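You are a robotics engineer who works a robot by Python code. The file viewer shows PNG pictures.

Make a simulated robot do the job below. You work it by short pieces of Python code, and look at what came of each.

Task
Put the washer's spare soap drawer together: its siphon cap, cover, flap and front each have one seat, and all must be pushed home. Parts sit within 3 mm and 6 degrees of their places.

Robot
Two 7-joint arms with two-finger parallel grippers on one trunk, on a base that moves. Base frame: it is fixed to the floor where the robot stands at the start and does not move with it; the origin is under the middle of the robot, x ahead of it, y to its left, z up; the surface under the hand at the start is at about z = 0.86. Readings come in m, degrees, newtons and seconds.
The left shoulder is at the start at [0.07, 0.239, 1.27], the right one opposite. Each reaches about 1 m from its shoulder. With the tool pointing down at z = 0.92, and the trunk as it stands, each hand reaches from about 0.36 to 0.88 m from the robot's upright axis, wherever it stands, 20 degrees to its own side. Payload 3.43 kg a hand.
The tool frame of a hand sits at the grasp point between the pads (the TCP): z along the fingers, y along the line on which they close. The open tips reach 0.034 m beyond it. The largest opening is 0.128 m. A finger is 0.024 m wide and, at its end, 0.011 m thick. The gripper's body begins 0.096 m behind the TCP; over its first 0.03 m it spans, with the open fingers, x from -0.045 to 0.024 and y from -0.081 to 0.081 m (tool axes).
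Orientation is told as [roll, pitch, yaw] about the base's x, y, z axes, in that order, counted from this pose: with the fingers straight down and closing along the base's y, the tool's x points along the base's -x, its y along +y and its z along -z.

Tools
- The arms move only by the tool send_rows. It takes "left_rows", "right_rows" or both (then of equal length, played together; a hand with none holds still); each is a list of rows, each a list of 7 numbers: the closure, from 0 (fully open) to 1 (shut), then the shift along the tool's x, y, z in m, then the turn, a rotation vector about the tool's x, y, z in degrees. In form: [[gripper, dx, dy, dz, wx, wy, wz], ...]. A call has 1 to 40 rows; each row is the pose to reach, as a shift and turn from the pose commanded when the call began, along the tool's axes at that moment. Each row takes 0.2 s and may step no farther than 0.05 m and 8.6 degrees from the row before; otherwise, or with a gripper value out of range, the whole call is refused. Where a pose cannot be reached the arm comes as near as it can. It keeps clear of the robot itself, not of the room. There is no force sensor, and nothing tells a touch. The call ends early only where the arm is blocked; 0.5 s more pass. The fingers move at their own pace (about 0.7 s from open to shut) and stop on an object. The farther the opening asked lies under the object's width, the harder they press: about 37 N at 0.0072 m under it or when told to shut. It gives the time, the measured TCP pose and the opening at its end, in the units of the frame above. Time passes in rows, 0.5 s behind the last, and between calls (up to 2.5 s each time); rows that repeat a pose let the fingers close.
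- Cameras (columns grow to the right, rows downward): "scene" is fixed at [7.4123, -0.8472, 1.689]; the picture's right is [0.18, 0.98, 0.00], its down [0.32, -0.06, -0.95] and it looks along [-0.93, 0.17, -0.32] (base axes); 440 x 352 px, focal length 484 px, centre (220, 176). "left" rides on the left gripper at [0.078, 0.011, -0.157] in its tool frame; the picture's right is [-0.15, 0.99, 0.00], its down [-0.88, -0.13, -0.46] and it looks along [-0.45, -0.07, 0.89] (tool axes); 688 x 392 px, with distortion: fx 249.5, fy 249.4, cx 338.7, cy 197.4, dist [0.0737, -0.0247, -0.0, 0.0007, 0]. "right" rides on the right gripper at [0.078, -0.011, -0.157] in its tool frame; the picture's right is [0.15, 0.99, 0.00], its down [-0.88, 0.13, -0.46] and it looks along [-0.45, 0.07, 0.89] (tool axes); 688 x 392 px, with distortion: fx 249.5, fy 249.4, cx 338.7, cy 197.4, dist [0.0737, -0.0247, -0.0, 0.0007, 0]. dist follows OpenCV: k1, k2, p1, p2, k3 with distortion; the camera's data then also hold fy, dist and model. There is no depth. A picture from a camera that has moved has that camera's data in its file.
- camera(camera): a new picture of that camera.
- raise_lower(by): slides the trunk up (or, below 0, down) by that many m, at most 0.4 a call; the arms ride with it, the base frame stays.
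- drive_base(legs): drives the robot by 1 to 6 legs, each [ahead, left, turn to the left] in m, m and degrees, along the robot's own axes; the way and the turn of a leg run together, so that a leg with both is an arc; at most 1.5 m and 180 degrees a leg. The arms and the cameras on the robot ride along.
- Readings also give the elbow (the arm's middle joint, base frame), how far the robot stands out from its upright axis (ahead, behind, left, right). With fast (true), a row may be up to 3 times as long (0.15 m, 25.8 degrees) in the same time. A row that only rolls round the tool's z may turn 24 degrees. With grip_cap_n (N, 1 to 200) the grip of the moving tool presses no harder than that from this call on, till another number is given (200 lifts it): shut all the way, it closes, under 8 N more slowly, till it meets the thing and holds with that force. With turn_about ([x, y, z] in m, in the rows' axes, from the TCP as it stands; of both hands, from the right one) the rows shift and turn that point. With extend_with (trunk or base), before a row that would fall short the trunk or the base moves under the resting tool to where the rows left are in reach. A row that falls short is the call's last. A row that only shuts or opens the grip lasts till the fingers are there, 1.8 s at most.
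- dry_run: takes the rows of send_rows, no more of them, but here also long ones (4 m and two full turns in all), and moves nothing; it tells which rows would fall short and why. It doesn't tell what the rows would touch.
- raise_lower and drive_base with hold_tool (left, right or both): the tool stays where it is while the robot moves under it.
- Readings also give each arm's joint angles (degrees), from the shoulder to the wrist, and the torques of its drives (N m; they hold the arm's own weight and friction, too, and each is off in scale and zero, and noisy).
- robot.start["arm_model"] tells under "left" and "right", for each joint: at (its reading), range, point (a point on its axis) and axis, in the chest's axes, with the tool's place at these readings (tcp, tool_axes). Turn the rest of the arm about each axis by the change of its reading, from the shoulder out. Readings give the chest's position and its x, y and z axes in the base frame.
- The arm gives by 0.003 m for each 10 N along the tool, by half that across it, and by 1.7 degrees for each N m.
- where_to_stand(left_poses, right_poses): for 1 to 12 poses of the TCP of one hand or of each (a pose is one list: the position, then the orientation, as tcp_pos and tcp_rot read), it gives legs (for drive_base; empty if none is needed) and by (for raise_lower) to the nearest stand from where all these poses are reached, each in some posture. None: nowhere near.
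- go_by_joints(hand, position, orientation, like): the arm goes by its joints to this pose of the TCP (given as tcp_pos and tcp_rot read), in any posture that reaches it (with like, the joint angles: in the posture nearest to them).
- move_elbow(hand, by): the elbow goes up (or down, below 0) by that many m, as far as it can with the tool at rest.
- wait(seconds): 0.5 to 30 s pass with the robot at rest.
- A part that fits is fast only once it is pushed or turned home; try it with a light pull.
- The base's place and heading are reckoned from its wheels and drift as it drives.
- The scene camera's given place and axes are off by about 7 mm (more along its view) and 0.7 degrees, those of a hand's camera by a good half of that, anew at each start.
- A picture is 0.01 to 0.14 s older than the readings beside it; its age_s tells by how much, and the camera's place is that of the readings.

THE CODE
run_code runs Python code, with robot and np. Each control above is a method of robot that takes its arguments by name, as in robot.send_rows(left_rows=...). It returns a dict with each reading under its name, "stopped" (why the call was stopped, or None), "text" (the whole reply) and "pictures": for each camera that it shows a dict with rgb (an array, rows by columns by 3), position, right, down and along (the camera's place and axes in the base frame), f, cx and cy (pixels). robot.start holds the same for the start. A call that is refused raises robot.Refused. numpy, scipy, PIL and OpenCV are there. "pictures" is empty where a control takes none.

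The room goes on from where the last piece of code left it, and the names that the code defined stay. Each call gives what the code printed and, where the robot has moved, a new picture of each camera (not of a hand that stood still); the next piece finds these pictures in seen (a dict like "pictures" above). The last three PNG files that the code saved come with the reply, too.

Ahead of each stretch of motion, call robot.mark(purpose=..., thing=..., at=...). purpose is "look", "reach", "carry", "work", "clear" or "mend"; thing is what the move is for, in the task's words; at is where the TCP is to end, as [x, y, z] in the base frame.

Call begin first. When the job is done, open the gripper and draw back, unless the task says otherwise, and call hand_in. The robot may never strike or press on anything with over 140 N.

Request:
begin()

```text
The code runs in /workdir/runs/start0.
time: 0.0
left_tcp_pos: [0.3259, 0.4783, 1.1142]
left_tcp_rot: [-0.2, 0.2, 0.0]
left_grip_width: 0.1282
left_joint angles: [29.4, 108.4, -25.7, 136.4, 104.6, -81.9, 36.8]
left_joint torques: [4.99, 13.19, 5.43, -0.67, 0.3, -0.29, 0.03]
left_elbow: [0.0356, 0.6503, 1.3905]
right_tcp_pos: [0.5869, 0.0398, 1.1191]
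right_tcp_rot: [0.1, 0.1, 0.0]
right_grip_width: 0.1278
right_joint angles: [94.7, 10.5, -83.0, 90.2, -85.5, 97.7, -99.7]
right_joint torques: [25.01, 3.3, 8.36, -2.19, 0.13, 0.43, 0.13]
right_elbow: [0.4939, -0.2862, 1.3093]
trunk travel left (down, up): [-0.75, 0.19]
robot x, y, heading: [0.0009, 0.0023, -0.0]
stands out: [0.633, 0.299, 0.737, 0.349]
chest position: [0.0041, 0.0026, 1.2695]
chest axes: [[1.0, 0.0, -0.0031], [0.0, 1.0, -0.002], [0.0031, 0.002, 1.0]]
at 0 s; pictures: scene, right, left
```

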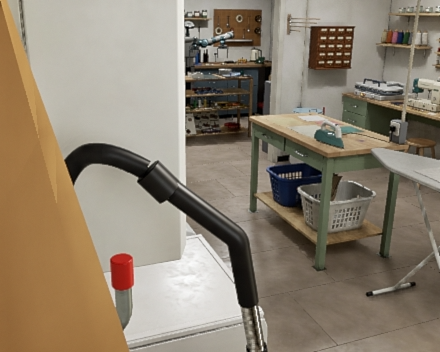

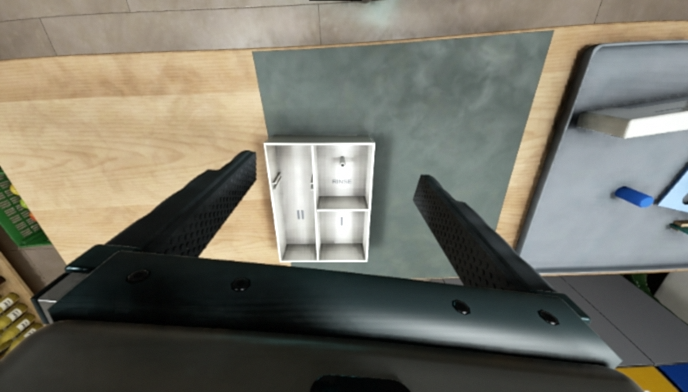

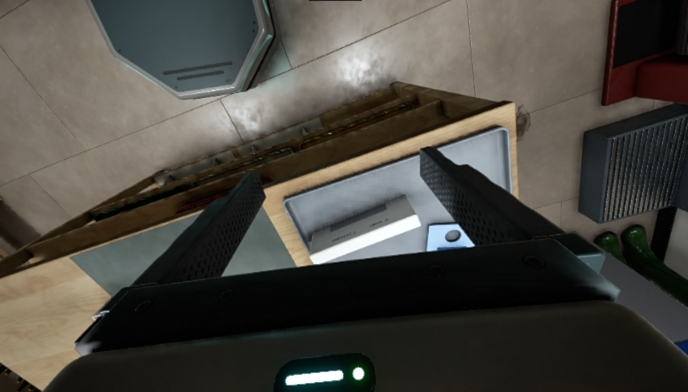

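```python
from PIL import Image
import cv2, json
print(robot.start.keys())
P=robot.start['pictures']
for k,v in P.items():
    print(k,{a:(b if a!='rgb' else b.shape) for a,b in v.items()})
print(json.dumps(robot.start['arm_model'],default=str))
def save(img,name,box=None,s=2):
    im=Image.fromarray(img)
    if box: im=im.crop(box)
    im=im.resize((int(im.width*s),int(im.height*s)),Image.BICUBIC); im.save(name)
save(P['right']['rgb'],'r.png',(230,110,410,290),6)
save(P['left']['rgb'],'l.png',(260,100,540,290),4)
save(P['scene']['rgb'],'s.png',(160,0,300,140),6)
```

```text
dict_keys(['stopped', 'text', 'time', 'left_tcp_pos', 'left_tcp_rot', 'left_grip_width', 'left_joint angles', 'left_joint torques', 'left_elbow', 'right_tcp_pos', 'right_tcp_rot', 'right_grip_width', 'right_joint angles', 'right_joint torques', 'right_elbow', 'trunk travel left (down, up)', 'robot x, y, heading', 'stands out', 'chest position', 'chest axes', 'pictures', 'arm_model'])
scene {'position': array([ 7.4123, -0.8472,  1.689 ]), 'right': array([0.1798, 0.9837, 0.    ]), 'down': array([ 0.3193, -0.0584, -0.9458]), 'along': array([-0.9304,  0.17  , -0.3246]), 'f': 483.6, 'cx': 220.0, 'cy': 176.0, 'age_s': 0.078, 'rgb': (352, 440, 3)}
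right {'position': array([0.5092, 0.0284, 1.2756]), 'right': array([-1.446e-01,  9.895e-01,  8.000e-04]), 'down': array([0.8811, 0.1284, 0.4553]), 'along': array([ 0.4504,  0.0666, -0.8904]), 'f': 249.5, 'cx': 338.7, 'cy': 197.4, 'fy': 249.4, 'dist': array([ 0.0737, -0.0247, -0.    ,  0.0007,  0.    ]), 'model': 'radial', 'age_s': 0.043, 'rgb': (392, 688, 3)}
left {'position': array([0.2489, 0.4906, 1.2693]), 'right': array([ 0.1452,  0.9894, -0.0029]), 'down': array([ 0.8808, -0.128 ,  0.4559]), 'along': array([ 0.4506, -0.0687, -0.8901]), 'f': 249.5, 'cx': 338.7, 'cy': 197.4, 'fy': 249.4, 'dist': array([ 0.0737, -0.0247, -0.    ,  0.0007,  0.    ]), 'model': 'radial', 'age_s': 0.054, 'rgb': (392, 688, 3)}
{"left": {"at": [29.42, 108.41, -25.67, 136.35, 104.58, -81.86, 36.76], "range": [[-66.0, 170.0], [-23.0, 147.0], [-147.0, 147.0], [2.0, 144.0], [-164.0, 164.0], [-115.0, 115.0], [-172.0, 172.0]], "point": [[0.066, 0.1608, 0.0009], [0.066, 0.2369, 0.001], [0.046, 0.3588, 0.0366], [0.0314, 0.6477, 0.1223], [0.1367, 0.6085, 0.1156], [0.3184, 0.473, 0.0838], [0.3187, 0.4732, 0.0288]], "axis": [[0.0, -1.0, -0.002], [0.8695, -0.001, 0.494], [0.156, -0.9483, -0.2764], [0.0458, 0.2865, -0.957], [-0.7939, 0.5919, 0.1391], [-0.5983, -0.8012, -0.0055], [-0.0053, -0.0029, 1.0]], "slides": [false, false, false, false, false, false, false], "tcp": [0.3197, 0.4737, -0.1522], "tool_axes": [[-1.0, -0.0001, -0.0053], [-0.0001, 1.0, 0.0029], [0.0053, 0.0029, -1.0]]}, "right": {"at": [94.66, 10.54, -83.0, 90.23, -85.46, 97.69, -99.7], "range": [[-66.0, 170.0], [-23.0, 147.0], [-147.0, 147.0], [2.0, 144.0], [-164.0, 164.0], [-115.0, 115.0], [-172.0, 172.0]], "point": [[0.066, -0.1658, 0.0002], [0.066, -0.2419, 0.0001], [0.1919, -0.2655, 0.0107], [0.4913, -0.2885, 0.04], [0.5412, -0.1892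, 0.0576], [0.5793, 0.0343, 0.0892], [0.5796, 0.0345, 0.0342]], "axis": [[0.0, -1.0, -0.002], [0.0843, 0.002, -0.9964], [0.9796, -0.183, 0.0825], [-0.1058, -0.1217, 0.9869], [0.1666, 0.9763, 0.1383], [-0.9856, 0.1688, -0.0047], [0.0054, 0.0036, -1.0]], "slides": [false, false, false, false, false, false, false], "tcp": [0.5806, 0.0351, -0.1468], "tool_axes": [[-1.0, 0.0004, -0.0054], [0.0003, 1.0, 0.0036], [0.0054, 0.0036, -1.0]]}}
at 0 s; pictures: r.png, l.png, s.png
```

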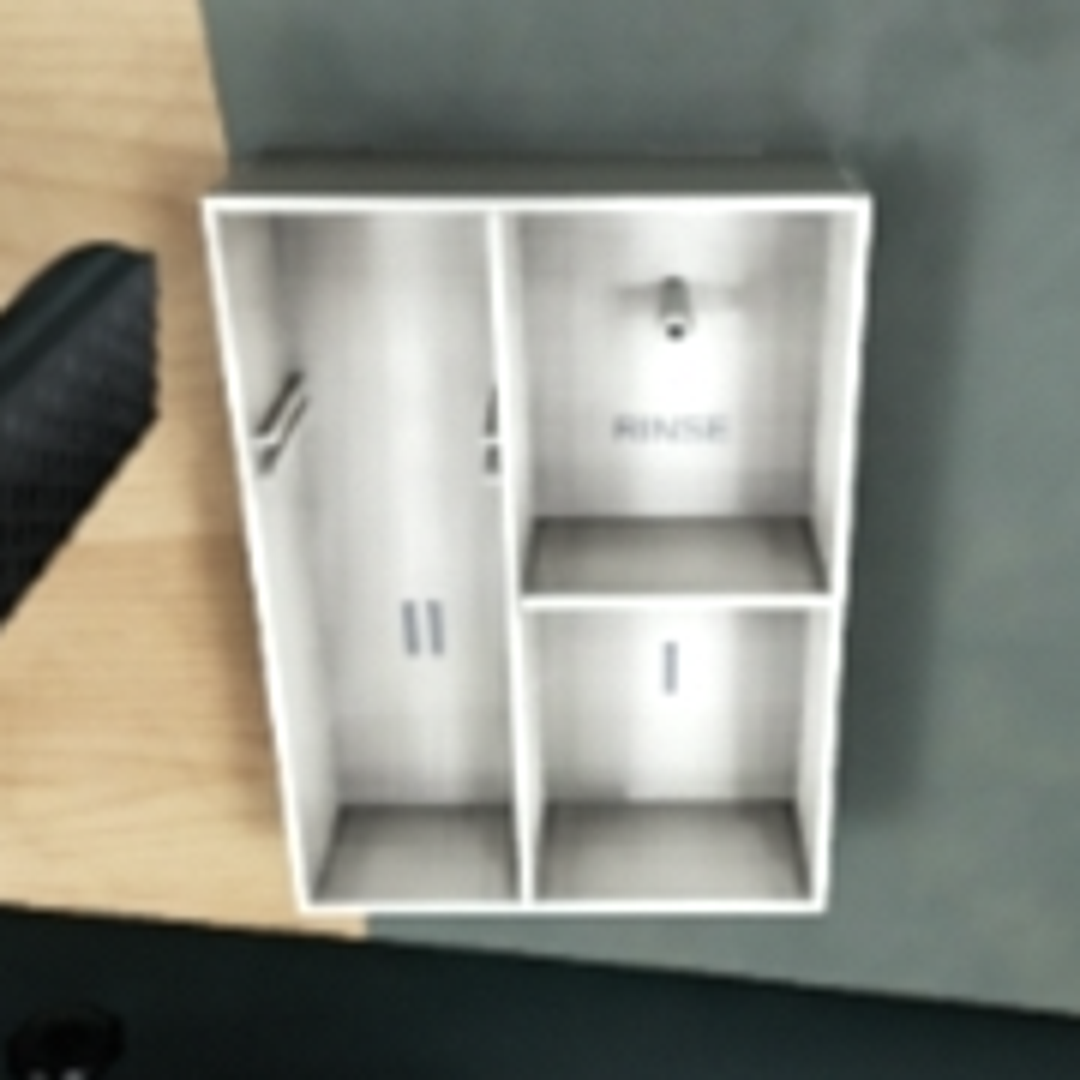

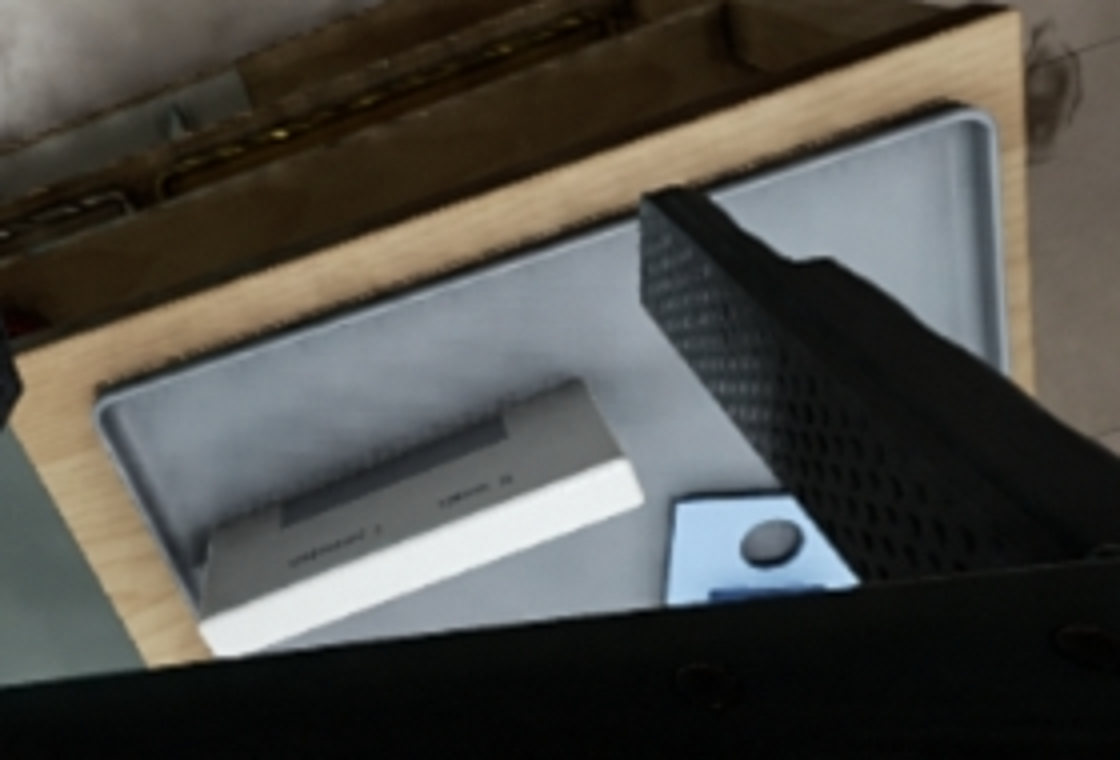

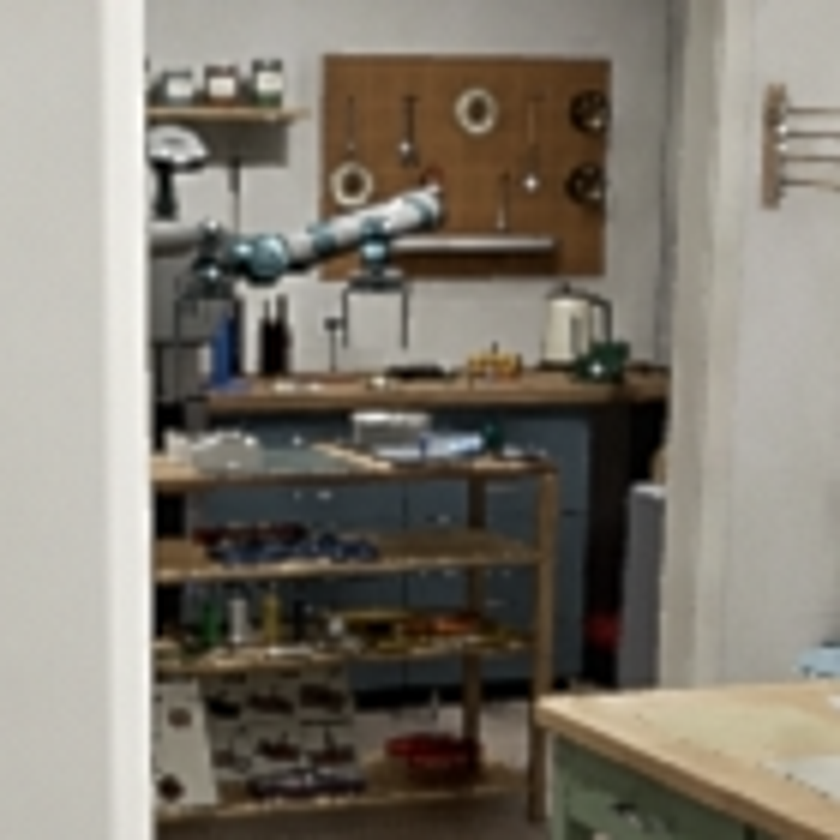

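```python
from scipy.spatial.transform import Rotation as Rot
np.set_printoptions(precision=4,suppress=True)
def KK(c): return np.array([[c['f'],0,c['cx']],[0,c.get('fy',c['f']),c['cy']],[0,0,1.]])
def RC(c): return np.array([c['right'],c['down'],c['along']]).T
def ray(c,uv):
    uv=np.array(uv,float).reshape(-1,1,2)
    d=np.array(c.get('dist',np.zeros(5)),float)
    n=cv2.undistortPointsIter(uv,KK(c),d,None,None,(3,100,1e-10)).reshape(-1,2)
    v=np.c_[n,np.ones(len(n))]@RC(c).T
    return v/np.linalg.norm(v,axis=1,keepdims=True)
def onz(c,uv,z):
    v=ray(c,uv); p=np.array(c['position'])
    return p+v*((z-p[2])/v[:,2])[:,None]
def proj(c,X):
    X=np.array(X,float).reshape(-1,3)
    Y=(X-np.array(c['position']))@RC(c)
    d=np.array(c.get('dist',np.zeros(5)),float)
    return cv2.projectPoints(Y,np.zeros(3),np.zeros(3),KK(c),d)[0].reshape(-1,2)
def tri(obs):
    A=np.zeros((3,3));b=np.zeros(3)
    for c,uv in obs:
        v=ray(c,uv)[0];M=np.eye(3)-np.outer(v,v);A+=M;b+=M@np.array(c['position'])
    X=np.linalg.solve(A,b)
    return X,[np.round(proj(c,X)[0]-np.array(uv),1) for c,uv in obs]
R0=P['right'];L0=P['left']
def cr(pts,box,s): return np.array([[box[0]+(x+0.5)/s-0.5,box[1]+(y+0.5)/s-0.5] for x,y in pts])
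rim=cr([(205,198),(870,198),(825,910),(300,910)],(230,110),6)
for z in (0.90,0.91,0.92):
    X=onz(R0,rim,z);print(z,X,[np.linalg.norm(X[i]-X[(i+1)%4]) for i in range(4)])
print(onz(R0,[(252,51),(553,31),(500,240),(0,60),(688,22),(590,45),(520,272),(617,191),(650,202),(688,205),(680,228),(580,120),(628,125)],0.86))
print(onz(L0,[(284,198),(511,127),(515,103),(428,225),(453,235)],0.86))
save(R0['rgb'],'r.png',(500,20,688,290),4)
```

```text
0.9 [[ 0.6236 -0.0687  0.9   ]
 [ 0.5991  0.0967  0.9   ]
 [ 0.8285  0.1308  0.9   ]
 [ 0.8524 -0.0363  0.9   ]] [np.float64(0.16727378397559187), np.float64(0.23187866303508448), np.float64(0.16878756499342867), np.float64(0.23107893269974314)]
0.91 [[ 0.6206 -0.0662  0.91  ]
 [ 0.5968  0.0949  0.91  ]
 [ 0.82    0.1281  0.91  ]
 [ 0.8433 -0.0345  0.91  ]] [np.float64(0.16282027535004365), np.float64(0.22570510970614185), np.float64(0.16429375335888588), np.float64(0.2249266714457564)]
0.92 [[ 0.6175 -0.0636  0.92  ]
 [ 0.5944  0.0931  0.92  ]
 [ 0.8115  0.1254  0.92  ]
 [ 0.8341 -0.0328  0.92  ]] [np.float64(0.1583667667244954), np.float64(0.21953155637719937), np.float64(0.159799941724343), np.float64(0.21877441019176955)]
[[ 0.5077 -0.095   0.86  ]
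 [ 0.4293  0.3079  0.86  ]
 [ 0.7674  0.3909  0.86  ]
 [ 0.5734 -0.4436  0.86  ]
 [ 0.3918  0.4825  0.86  ]
 [ 0.4379  0.3658  0.86  ]
 [ 0.84    0.4657  0.86  ]
 [ 0.6365  0.541   0.86  ]
 [ 0.6483  0.6114  0.86  ]
 [ 0.644   0.684   0.86  ]
 [ 0.6909  0.7053  0.86  ]
 [ 0.5321  0.41    0.86  ]
 [ 0.5294  0.4861  0.86  ]]
[[0.4429 0.3592 0.86  ]
 [0.3724 0.7433 0.86  ]
 [0.337  0.7428 0.86  ]
 [0.5401 0.6209 0.86  ]
 [0.5703 0.6686 0.86  ]]
at 0 s; pictures: r.png
```

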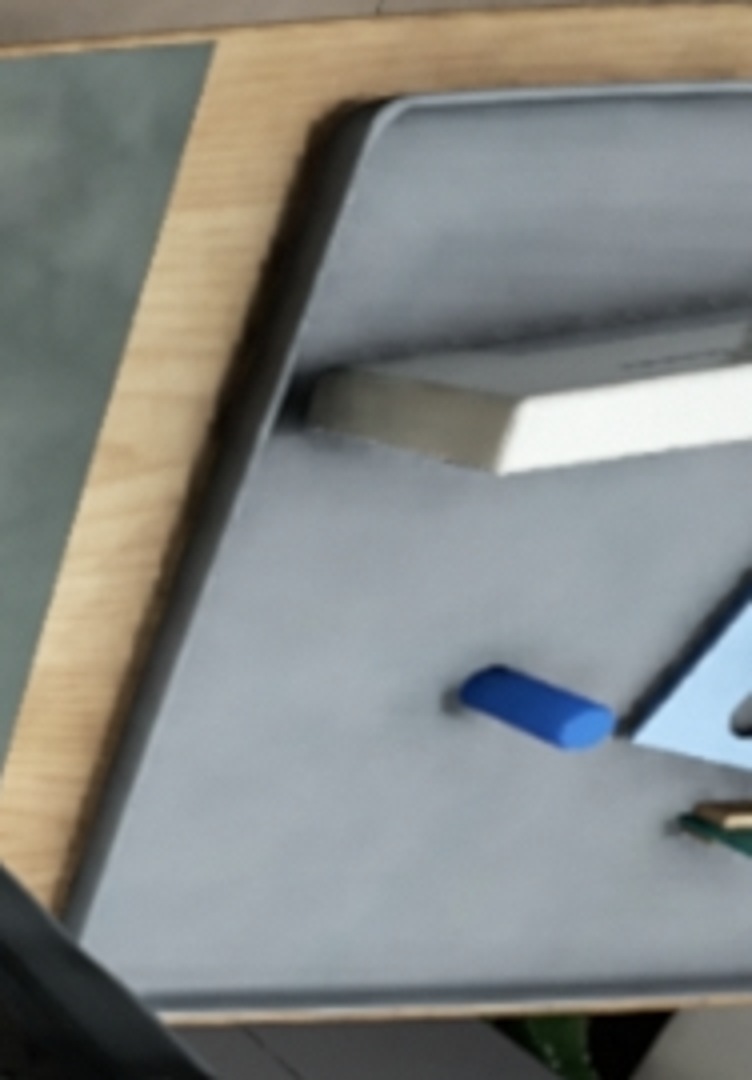

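```python
g=(255*(L0['rgb']/255.)**0.6).astype(np.uint8)
save(g,'l.png',(0,0,540,280),2.5)
for z in (0.0,0.1,0.2,0.3):
    print(z,onz(L0,[(273,35),(228,93),(185,99),(120,65)],z))
print(onz(L0,[(396,83),(160,172)],0.0))
poses=[[0.63,0.54,0.92,0,0,0],[0.69,0.72,0.92,0,0,0],[0.85,0.05,0.95,0,0,-82],[0.85,0.05,1.03,0,0,-82],[0.52,0.5,0.93,0,0,100],[0.64,0.06,0.93,0,0,8]]
print(robot.where_to_stand(left_poses=poses)['text'])
```

```text
0.0 [[ 0.0935  0.2306  0.    ]
 [ 0.2807 -0.0356  0.    ]
 [ 0.2804 -0.2398  0.    ]
 [ 0.1153 -0.4543  0.    ]]
0.1 [[ 0.1058  0.2511  0.1   ]
 [ 0.2782  0.0058  0.1   ]
 [ 0.2779 -0.1823  0.1   ]
 [ 0.1258 -0.3798  0.1   ]]
0.2 [[ 0.118   0.2716  0.2   ]
 [ 0.2757  0.0473  0.2   ]
 [ 0.2754 -0.1248  0.2   ]
 [ 0.1364 -0.3054  0.2   ]]
0.3 [[ 0.1303  0.2921  0.3   ]
 [ 0.2732  0.0888  0.3   ]
 [ 0.2729 -0.0672  0.3   ]
 [ 0.1469 -0.231   0.3   ]]
[[ 0.3488  0.7362  0.    ]
 [ 0.6058 -0.5224  0.    ]]
legs: [[0.15, 0.075, 0.0], [0.0, 0.0, -15.0]]
by: 0.0
at 0 s; pictures: scene, l.png
```

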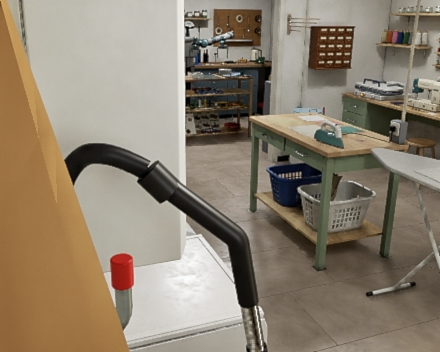

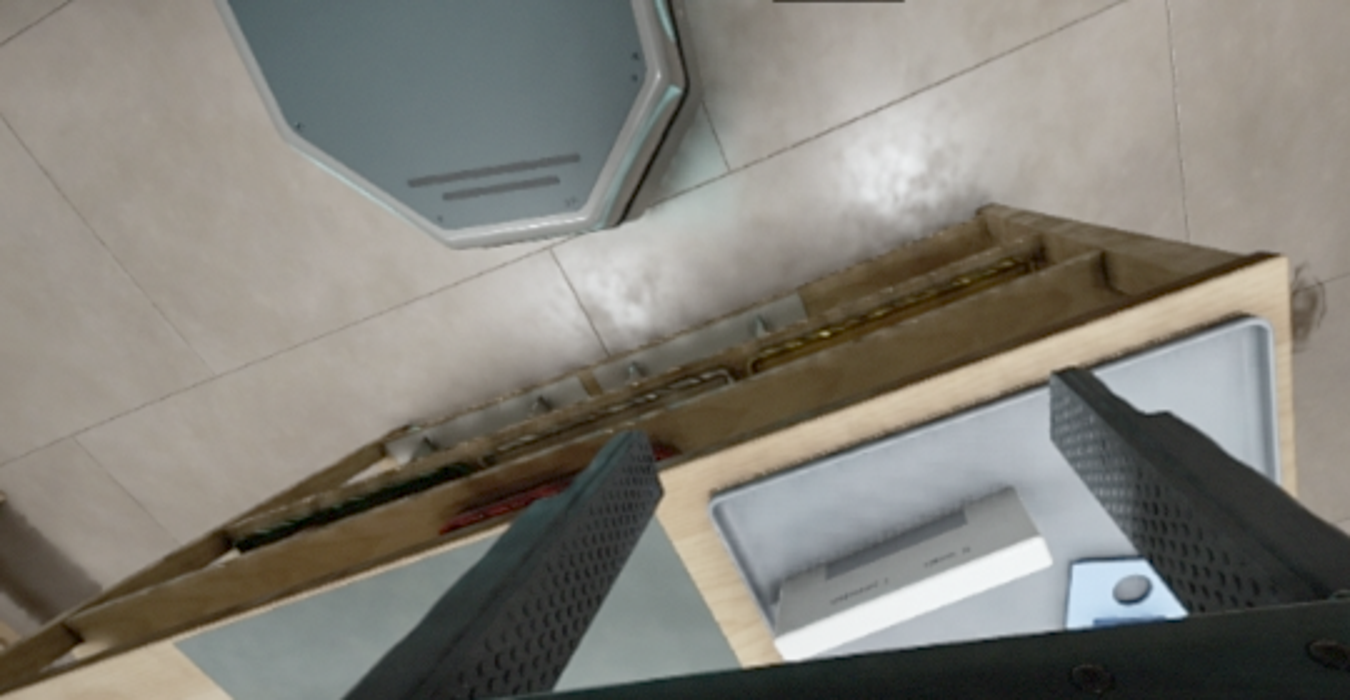

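```python
robot.mark(purpose="reach",thing="siphon cap",at=[0.50,0.49,1.11])
r=robot.drive_base(legs=[[0.07,0.098,-12]])
print(r['text'])
```

```text
time: 2.0
left_tcp_pos: [0.4981, 0.4923, 1.1138]
left_tcp_rot: [-0.1, 0.1, -11.8]
left_grip_width: 0.1282
left_joint angles: [29.4, 108.4, -25.7, 136.3, 104.6, -81.9, 36.7]
left_joint torques: [4.52, 12.83, 4.97, -0.79, 0.17, -0.3, -0.04]
left_elbow: [0.249, 0.7209, 1.3907]
right_tcp_pos: [0.6638, 0.0089, 1.1196]
right_tcp_rot: [0.0, 0.0, -11.9]
right_grip_width: 0.1278
right_joint angles: [94.7, 10.5, -83.0, 90.2, -85.4, 97.8, -99.7]
right_joint torques: [24.66, 2.77, 8.15, -2.38, 0.03, 0.35, 0.08]
right_elbow: [0.5078, -0.2905, 1.31]
trunk travel left (down, up): [-0.75, 0.19]
robot x, y, heading: [0.08, 0.09, -11.8]
stands out: [0.632, 0.299, 0.737, 0.35]
chest position: [0.0853, 0.0924, 1.2688]
chest axes: [[0.979, -0.204, -0.0026], [0.204, 0.979, -0.0014], [0.0028, 0.0008, 1.0]]
at 2 s; pictures: scene, right, left
```

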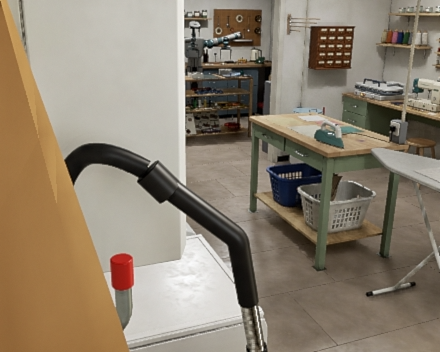

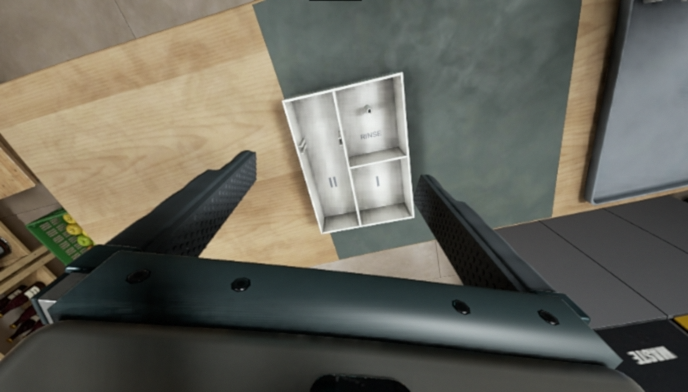

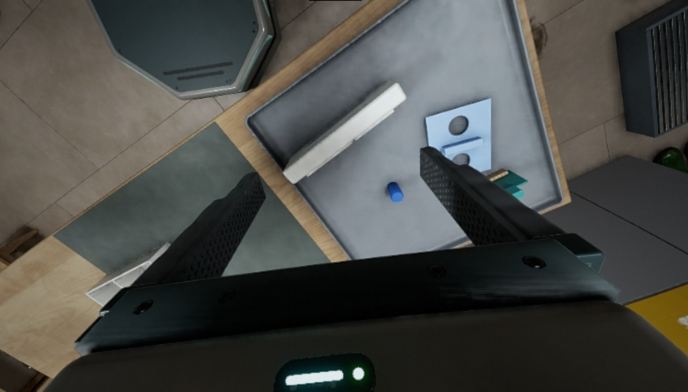

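```python
def snap(cam,n=4):
    ps=[robot.camera(camera=cam)['pictures'][cam] for i in range(n)]
    c=dict(ps[-1]); c['rgb']=np.mean([p['rgb'].astype(float) for p in ps],0).round().astype(np.uint8)
    return c
def view(c,name,box,s,gam=1.0,pts=None,lines=None):
    img=c['rgb']
    if gam!=1: img=(255*(img/255.)**gam).astype(np.uint8)
    x0,y0,x1,y1=box
    im=cv2.resize(img[y0:y1,x0:x1],None,fx=s,fy=s,interpolation=cv2.INTER_LANCZOS4).copy()
    T=lambda p:(int(round((p[0]-x0+0.5)*s-0.5)),int(round((p[1]-y0+0.5)*s-0.5)))
    st=10 if (x1-x0)<250 else 50
    for x in range((x0//st+1)*st,x1,st):
        X=T((x,0))[0];cv2.line(im,(X,0),(X,8),(255,255,0),1)
        if (x//st)%2==0 or s>=6 or st==50: cv2.putText(im,str(x),(X-14,22),0,0.42,(255,255,0),1)
    for y in range((y0//st+1)*st,y1,st):
        Y=T((0,y))[1];cv2.line(im,(0,Y),(8,Y),(255,255,0),1)
        if (y//st)%2==0 or s>=6 or st==50: cv2.putText(im,str(y),(10,Y+4),0,0.42,(255,255,0),1)
    if pts is not None:
        for p in proj(c,pts): cv2.drawMarker(im,T(p),(255,0,0),cv2.MARKER_CROSS,9,1)
    if lines is not None:
        for L in lines:
            L=np.array(L,float)
            for a,b in zip(L[:-1],L[1:]):
                q=proj(c,np.linspace(a,b,8))
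                for p1,p2 in zip(q[:-1],q[1:]): cv2.line(im,T(p1),T(p2),(255,0,0),1)
    Image.fromarray(im).save(name)
L1=snap('left');R1=snap('right')
view(L1,'a.png',(375,85,540,220),7)
view(L1,'b.png',(270,70,420,195),7)
view(R1,'c.png',(270,60,430,245),6)
```

```text
at 2 s; pictures: a.png, b.png, c.png
```

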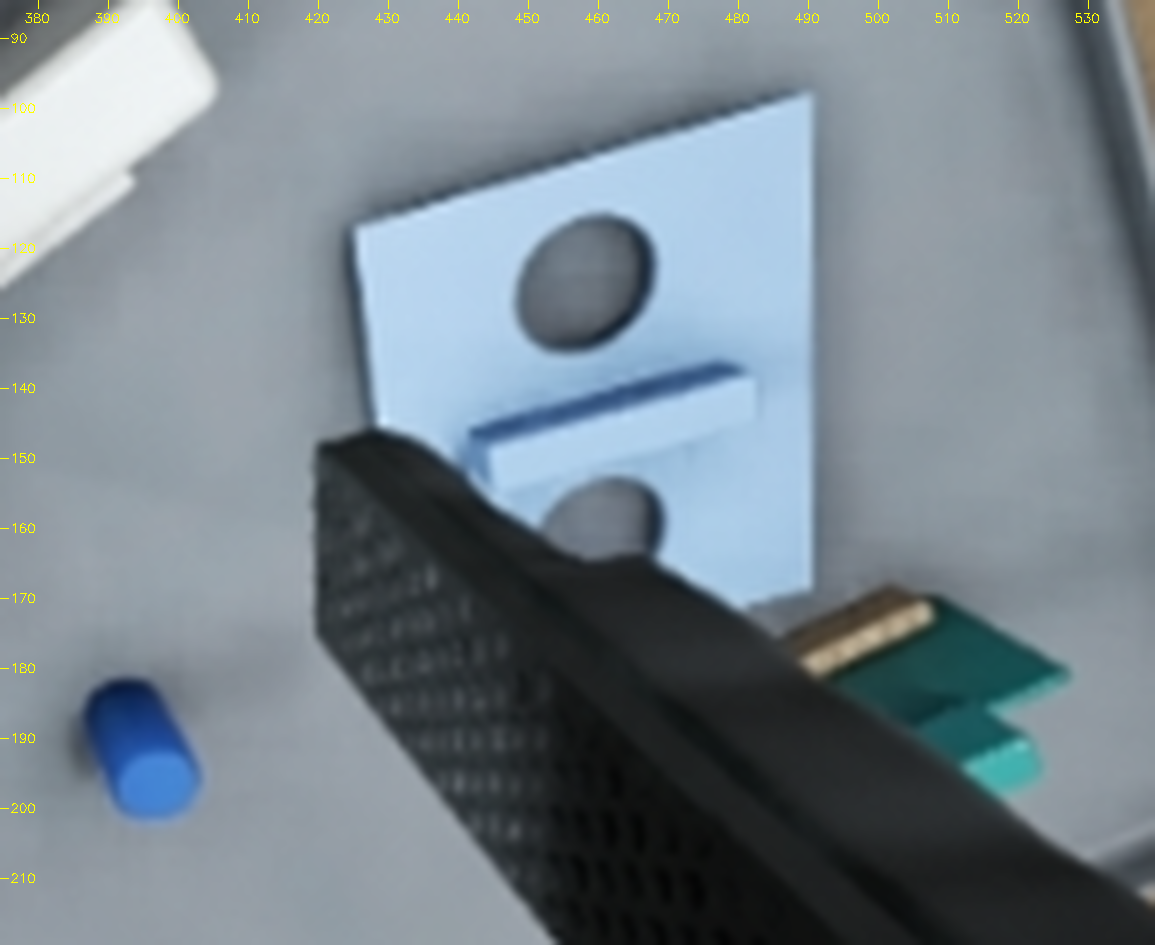

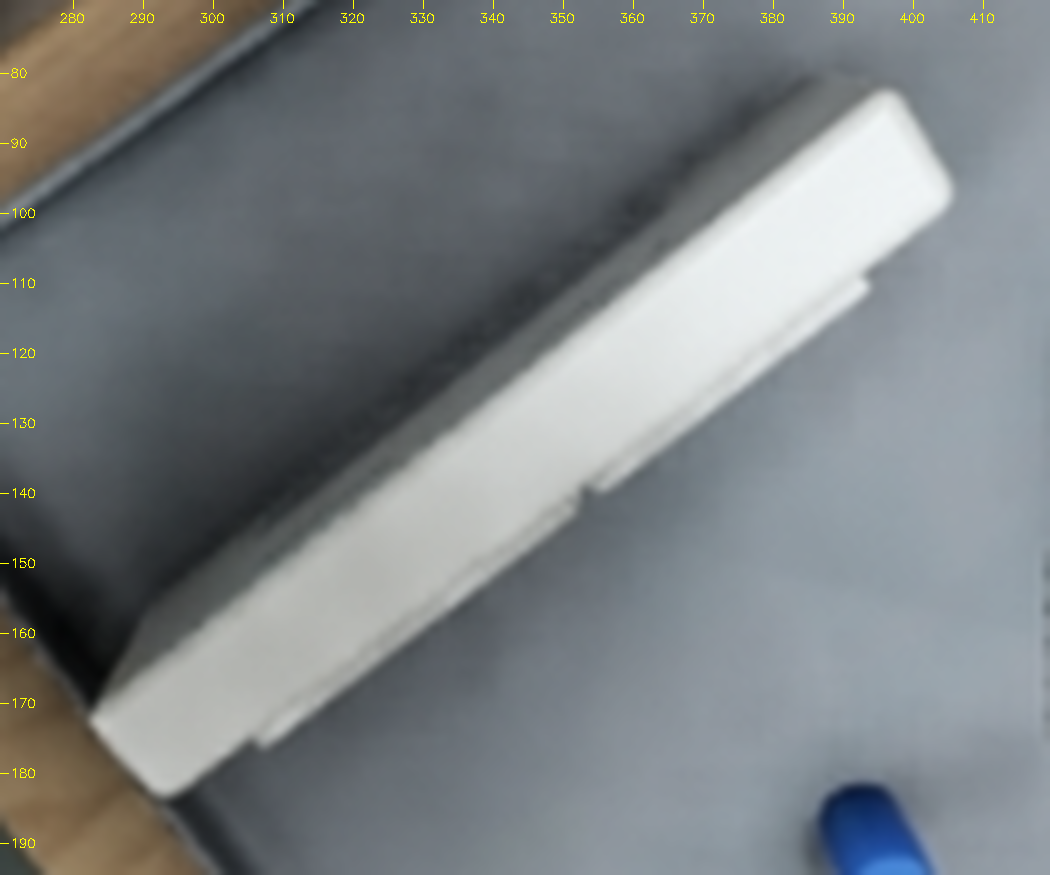

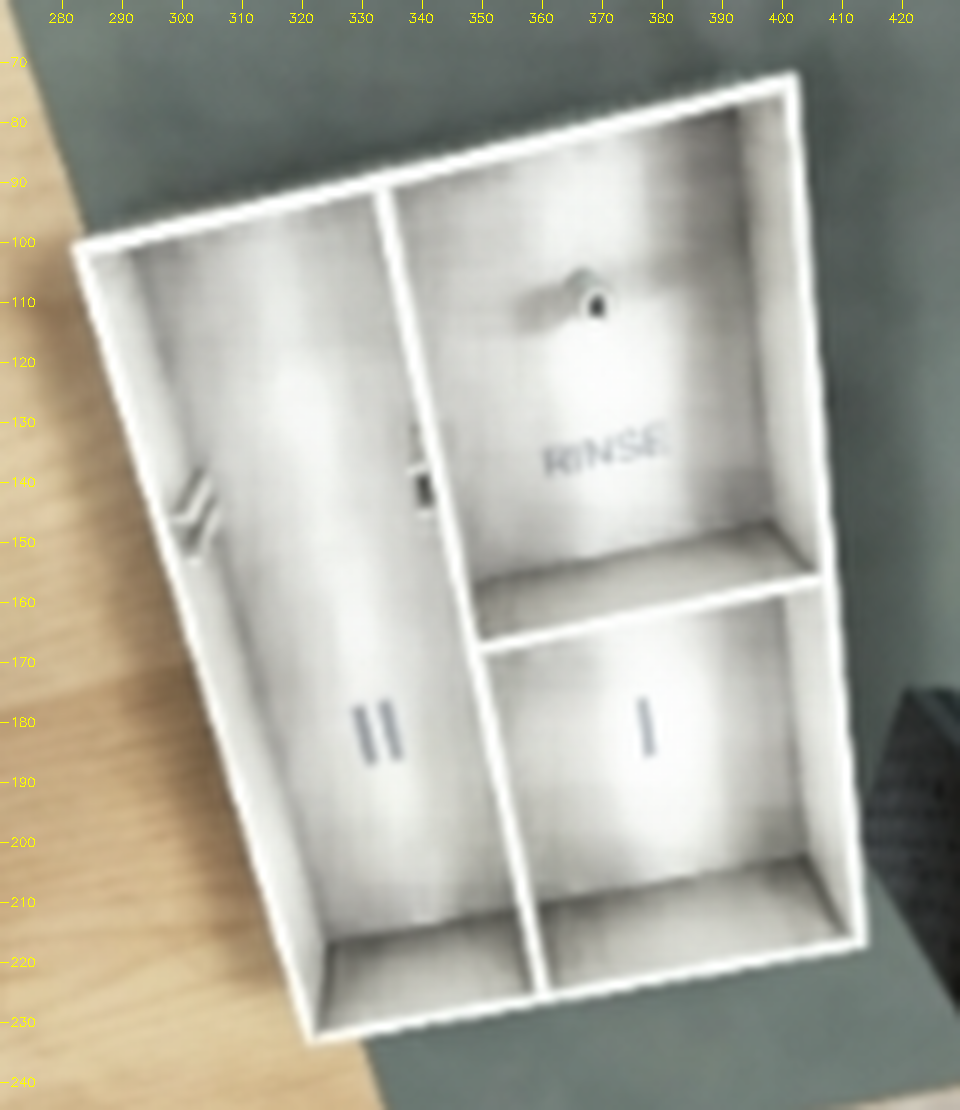

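```python
rim1=[(282,100),(402.3,71.8),(414,217),(321,233.5)]
for a,b in zip(rim,rim1): print(tri([(R0,a),(R1,b)]))
print('pipe top',tri([(R0,cr([(676,328)],(230,110),6)[0]),(R1,(369,110.3))]))
print('cap top',tri([(R0,cr([(586,727)],(500,20),4)[0]),(L1,(397.3,196.5))]))
print('front top',tri([(L0,cr([(200,625)],(260,100),4)[0]),(L1,(282.5,172)),(R0,cr([(515,400)],(500,20),4)[0])]))
print('front top',tri([(L0,cr([(628,457)],(260,100),4)[0]),(L1,(397,81.5))]))
print('front top',tri([(L0,cr([(645,500)],(260,100),4)[0]),(L1,(406.5,97.5))]))
print('cover c',tri([(L0,cr([(676,500)],(260,100),4)[0]),(L1,(425.3,117))]))
print('cover hole',tri([(L0,cr([(771,543)],(260,100),4)[0]),(L1,(458.3,125))]))
print(onz(L1,[(425.3,117),(490.8,97.7),(490.5,168.5),(458.3,125),(448,127),(468.3,122),(460.5,161),(469.5,159)],0.868))
print(onz(L1,[(307,176),(352,142.5),(355.5,140),(394,110.5),(293,184),(406.5,97.5)],0.935))
```

```text
(array([ 0.617 , -0.0625,  0.9221]), [array([0.4, 0.1]), array([-0.4, -0. ])])
(array([0.5939, 0.0931, 0.9225]), [array([0.3, 0.1]), array([-0.3, -0. ])])
(array([0.8042, 0.1233, 0.9287]), [array([0.2, 0.1]), array([-0.2, -0.1])])
(array([ 0.8326, -0.0315,  0.9219]), [array([0.6, 0.2]), array([-0.6, -0.1])])
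pipe top (array([0.6389, 0.0538, 0.9038]), [array([0.3, 0.1]), array([-0.3, -0. ])])
cap top (array([0.6337, 0.5466, 0.9009]), [array([-0.1, -0.5]), array([0.2, 0.4])])
front top (array([0.5196, 0.3998, 0.9356]), [array([-0.1, -0.8]), array([0.1, 0.7]), array([0.5, 0.2])])
front top (array([0.462 , 0.5797, 0.9376]), [array([ 0.5, -0.1]), array([-0.6,  0.3])])
front top (array([0.4835, 0.5865, 0.9365]), [array([ 0.6, -0.1]), array([-0.7,  0.4])])
cover c (array([0.5323, 0.62  , 0.87  ]), [array([ 0.6, -0.1]), array([-0.8,  0.4])])
cover hole (array([0.561 , 0.6633, 0.8728]), [array([ 0.7, -0.1]), array([-0.9,  0.4])])
[[0.5327 0.6217 0.868 ]
 [0.5399 0.7147 0.868 ]
 [0.6534 0.7056 0.868 ]
 [0.5626 0.6663 0.868 ]
 [0.56   0.6513 0.868 ]
 [0.5635 0.6809 0.868 ]
 [0.6229 0.6619 0.868 ]
 [0.6245 0.6758 0.868 ]]
[[0.5364 0.4303 0.935 ]
 [0.5128 0.5068 0.935 ]
 [0.5112 0.5123 0.935 ]
 [0.4929 0.5696 0.935 ]
 [0.5409 0.4061 0.935 ]
 [0.4836 0.5876 0.935 ]]
at 2 s; pictures: none, as the robot has not moved
```

```python
from scipy.spatial.transform import Slerp
RZERO=np.diag([-1.,1,-1])
def Rm(rpy): return Rot.from_euler('xyz',rpy,degrees=True).as_matrix()@RZERO
def rpy(R): return Rot.from_matrix(R@RZERO).as_euler('xyz',degrees=True)
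def pose(r,h): return np.array(r[h+'_tcp_pos'],float),Rm(r[h+'_tcp_rot'])
last=r
cmd={h:list(pose(r,h))+[0.0] for h in ('left','right')}
def gw(w): return float(np.clip(1-w/0.128,0,1))
def dense(h,wps,blend=0.04):
    # wps: (pos, rpy or R or None, closure or None)
    p,R,g=cmd[h];Ps=[p];Rs=[R];Gs=[g]
    for w in wps:
        Ps.append(np.array(w[0],float))
        Rs.append(Rs[-1] if w[1] is None else (np.array(w[1]) if np.ndim(w[1])==2 else Rm(w[1])))
        Gs.append(Gs[-1] if w[2] is None else w[2])
    rr=Rot.from_matrix(np.array(Rs));L=[0]
    for i in range(1,len(Ps)):
        L.append(L[-1]+max(np.linalg.norm(Ps[i]-Ps[i-1]),np.degrees((rr[i]*rr[i-1].inv()).magnitude())*0.05/8.6,1e-4))
    L=np.array(L);Ps=np.array(Ps);sl=Slerp(L,rr)
    def f(s):
        s=float(np.clip(s,0,L[-1]));b=min(blend,s,L[-1]-s)
        ss=np.linspace(s-b,s+b,21)
        pp=np.array([np.interp(ss,L,Ps[:,k]).mean() for k in range(3)])
        return pp,sl(np.clip(ss,0,L[-1])).mean().as_matrix(),float(np.interp(s,L,Gs))
    return f,L[-1]
def prof(n,ramp=2.5):
    t=np.arange(n)+0.5;v=np.minimum(1,np.minimum(t,n-t)/ramp);return np.cumsum(v)/v.sum()
def mkrows(plan,step=0.045,blend=0.04,nmin=1):
    D={h:dense(h,w,blend) for h,w in plan.items()}
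    Lm=max(d[1] for d in D.values());n=nmin
    while np.diff(np.r_[0,prof(n)]).max()*Lm>step: n+=1
    out={};end={}
    for h,(f,L) in D.items():
        p0,R0_,g0=cmd[h];rows=[]
        for s in prof(n):
            p,R,g=f(s*L)
            rows.append([g]+list(R0_.T@(p-p0))+list(np.degrees(Rot.from_matrix(R0_.T@R).as_rotvec())))
        out[h+'_rows']=[[float(x) for x in q] for q in rows];end[h]=[p,R,g]
    return out,end
def report(r,hs=('left',)):
    print('t',r['time'],'stopped',r['stopped'])
    for h in hs:
        p,R=pose(r,h)
        print(h,p,r[h+'_tcp_rot'],'w',r[h+'_grip_width'],'| err mm',np.round((p-cmd[h][0])*1000,1),'deg',np.round(np.degrees(Rot.from_matrix(R@cmd[h][1].T).as_rotvec()),2))
        print('   q',r[h+'_joint angles'],'tau',r[h+'_joint torques'],'elbow',r[h+'_elbow'])
def move(plan,step=0.045,blend=0.04,nmin=1,extra=None,**kw):
    global last
    rows,end=mkrows(plan,step,blend,nmin)
    if extra is not None:
        for h in plan:
            k=h+'_rows'
            for g in extra: rows[k].append([g]+rows[k][-1][1:]); end[h][2]=g
    r=robot.send_rows(**rows,**kw);last=r
    cmd.update(end)
    report(r,list(plan))
    if r['stopped']: print(r['text'])
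    return r
def dry(plan,step=0.045,blend=0.04):
    rows,end=mkrows(plan,step,blend);r=robot.dry_run(**rows);print(len(list(rows.values())[0]),'rows:',r['text']);return r
plan={'left':[((0.632,0.546,0.985),(0,0,8),gw(0.06))],
      'right':[((0.74,-0.14,1.05),(11,0,2),0),((0.77,-0.17,0.97),(15,0,8),0)]}
dry(plan)
```

```text
9 rows: every row is in reach
at 2 s; pictures: scene
```

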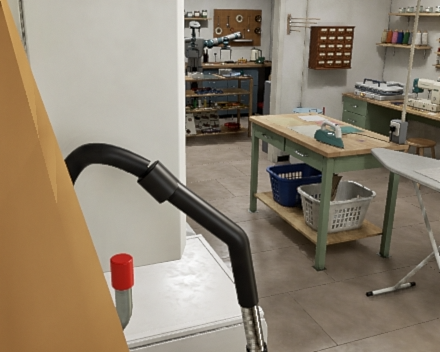

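```python
robot.mark(purpose="reach",thing="siphon cap",at=[0.632,0.546,0.985])
r=move(plan)
L2=snap('left');R2=snap('right')
view(L2,'a.png',(260,60,688,300),3)
view(R2,'b.png',(400,20,660,260),4)
```

```text
t 5.4 stopped None
left [0.6322 0.5456 0.9866] [0.0, 0.2, 8.2] w 0.0598 | err mm [ 0.2 -0.4  1.6] deg [-0.03  0.2   0.2 ]
   q [20.8, 82.7, -21.8, 111.5, 83.3, -91.7, 44.0] tau [9.72, 16.24, 7.09, 2.12, 0.44, -0.26, 0.05] elbow [0.3364, 0.7155, 1.2201]
right [ 0.7693 -0.1691  0.969 ] [14.9, 0.0, 8.1] w 0.1278 | err mm [-0.7  0.9 -1. ] deg [-0.1  -0.01  0.1 ]
   q [79.5, 22.8, -80.4, 65.8, -87.4, 85.1, -158.3] tau [27.78, 4.26, 7.56, 0.2, 0.42, 0.41, 0.16] elbow [0.4665, -0.3751, 1.2013]
at 5 s; pictures: scene, right, left, a.png, b.png
```

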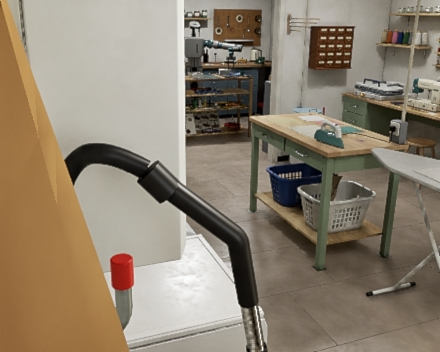

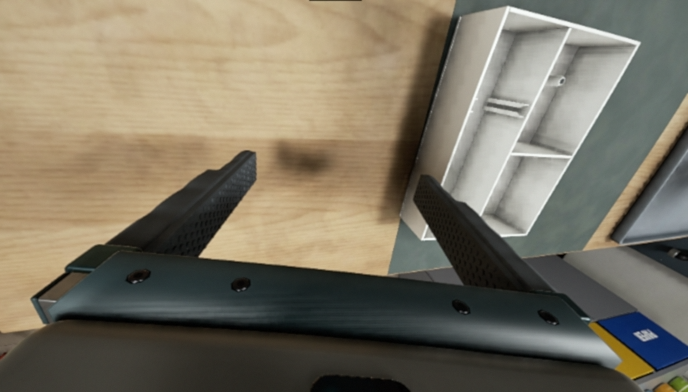

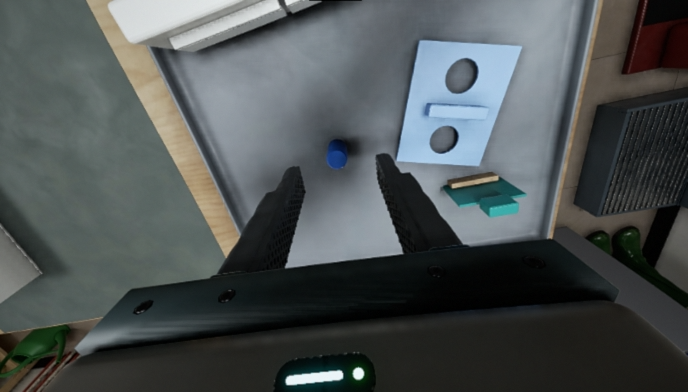

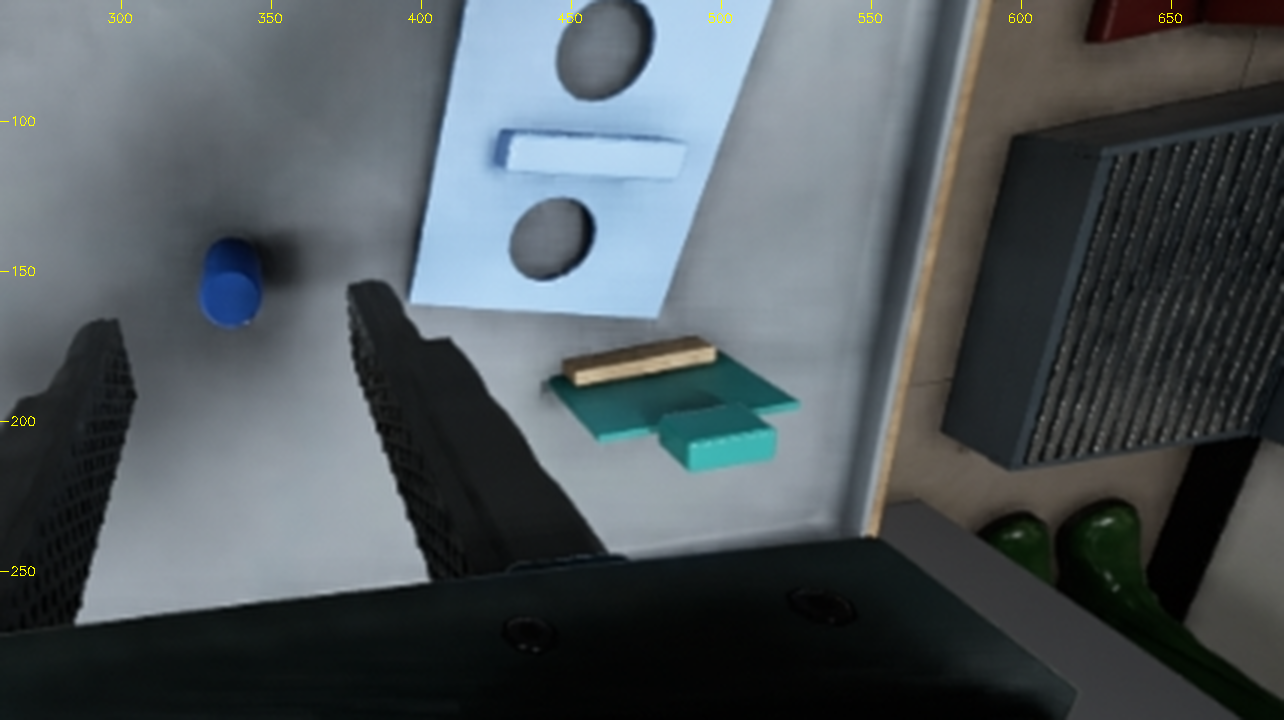

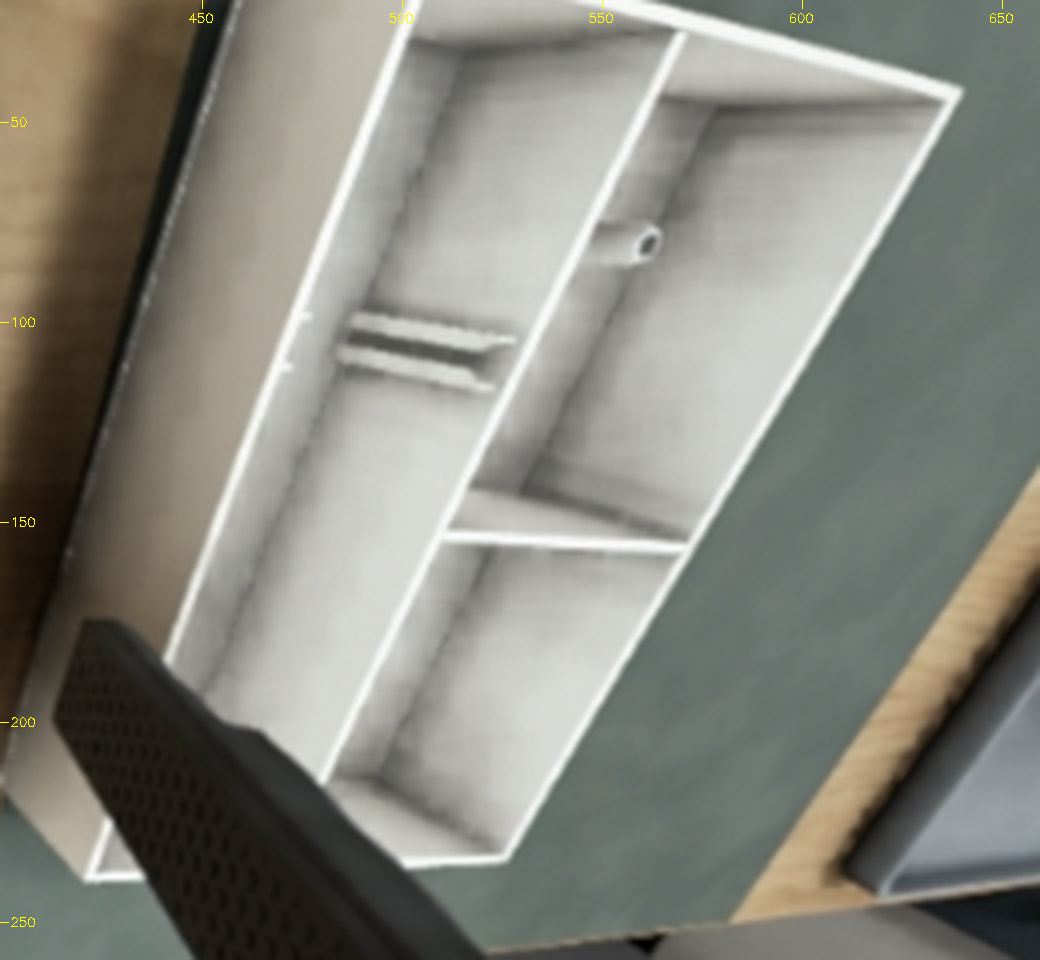

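```python
r2=r
def camtool(c,r,h):
    p,R=pose(r,h);return R.T@(np.array(c['position'])-p),R.T@RC(c)
print(camtool(L0,robot.start,'left'));print(camtool(L2,r2,'left'))
print(camtool(R0,robot.start,'right'));print(camtool(R2,r2,'right'))
def tips(r,h):
    p,R=pose(r,h);w=r[h+'_grip_width']/2
    return [[p+R@np.array(q) for q in [(0.012,s*w,0.0),(0.012,s*w,0.034),(-0.012,s*w,0.034),(-0.012,s*w,0.0)]] for s in (1,-1)]+[[p+R@np.array(q) for q in [(0.012,s*w,0.034),(0.012,s*(w+0.011),0.034)]] for s in (1,-1)]
view(L2,'a.png',(270,125,420,230),8,gam=0.6,lines=tips(r2,'left'))
view(L0,'b.png',(220,125,470,230),5,gam=0.6,lines=tips(robot.start,'left'))
view(R2,'c.png',(220,125,470,230),5,gam=0.6,lines=tips(r2,'right'))
print('cap top',tri([(L2,(336.8,158.8)),(L1,(397.3,196.5))]))
```

```text
(array([ 0.0775,  0.0118, -0.1549]), array([[-0.1452, -0.8792, -0.4537],
       [ 0.9894, -0.1296, -0.0656],
       [-0.0011, -0.4585,  0.8888]]))
(array([ 0.0795,  0.0123, -0.1561]), array([[-0.1466, -0.8807, -0.4504],
       [ 0.9892, -0.1306, -0.0666],
       [-0.0002, -0.4553,  0.8903]]))
(array([ 0.078 , -0.0111, -0.1564]), array([[ 0.1446, -0.8803, -0.452 ],
       [ 0.9895,  0.1292,  0.065 ],
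       [ 0.0012, -0.4566,  0.8897]]))
(array([ 0.0796, -0.0118, -0.1565]), array([[ 0.1458, -0.8805, -0.4511],
       [ 0.9894,  0.1305,  0.0651],
       [ 0.0015, -0.4558,  0.8901]]))
cap top (array([0.6284, 0.5451, 0.9093]), [array([ 0.8, -0.3]), array([-0.4,  0.3])])
at 5 s; pictures: a.png, b.png, c.png
```

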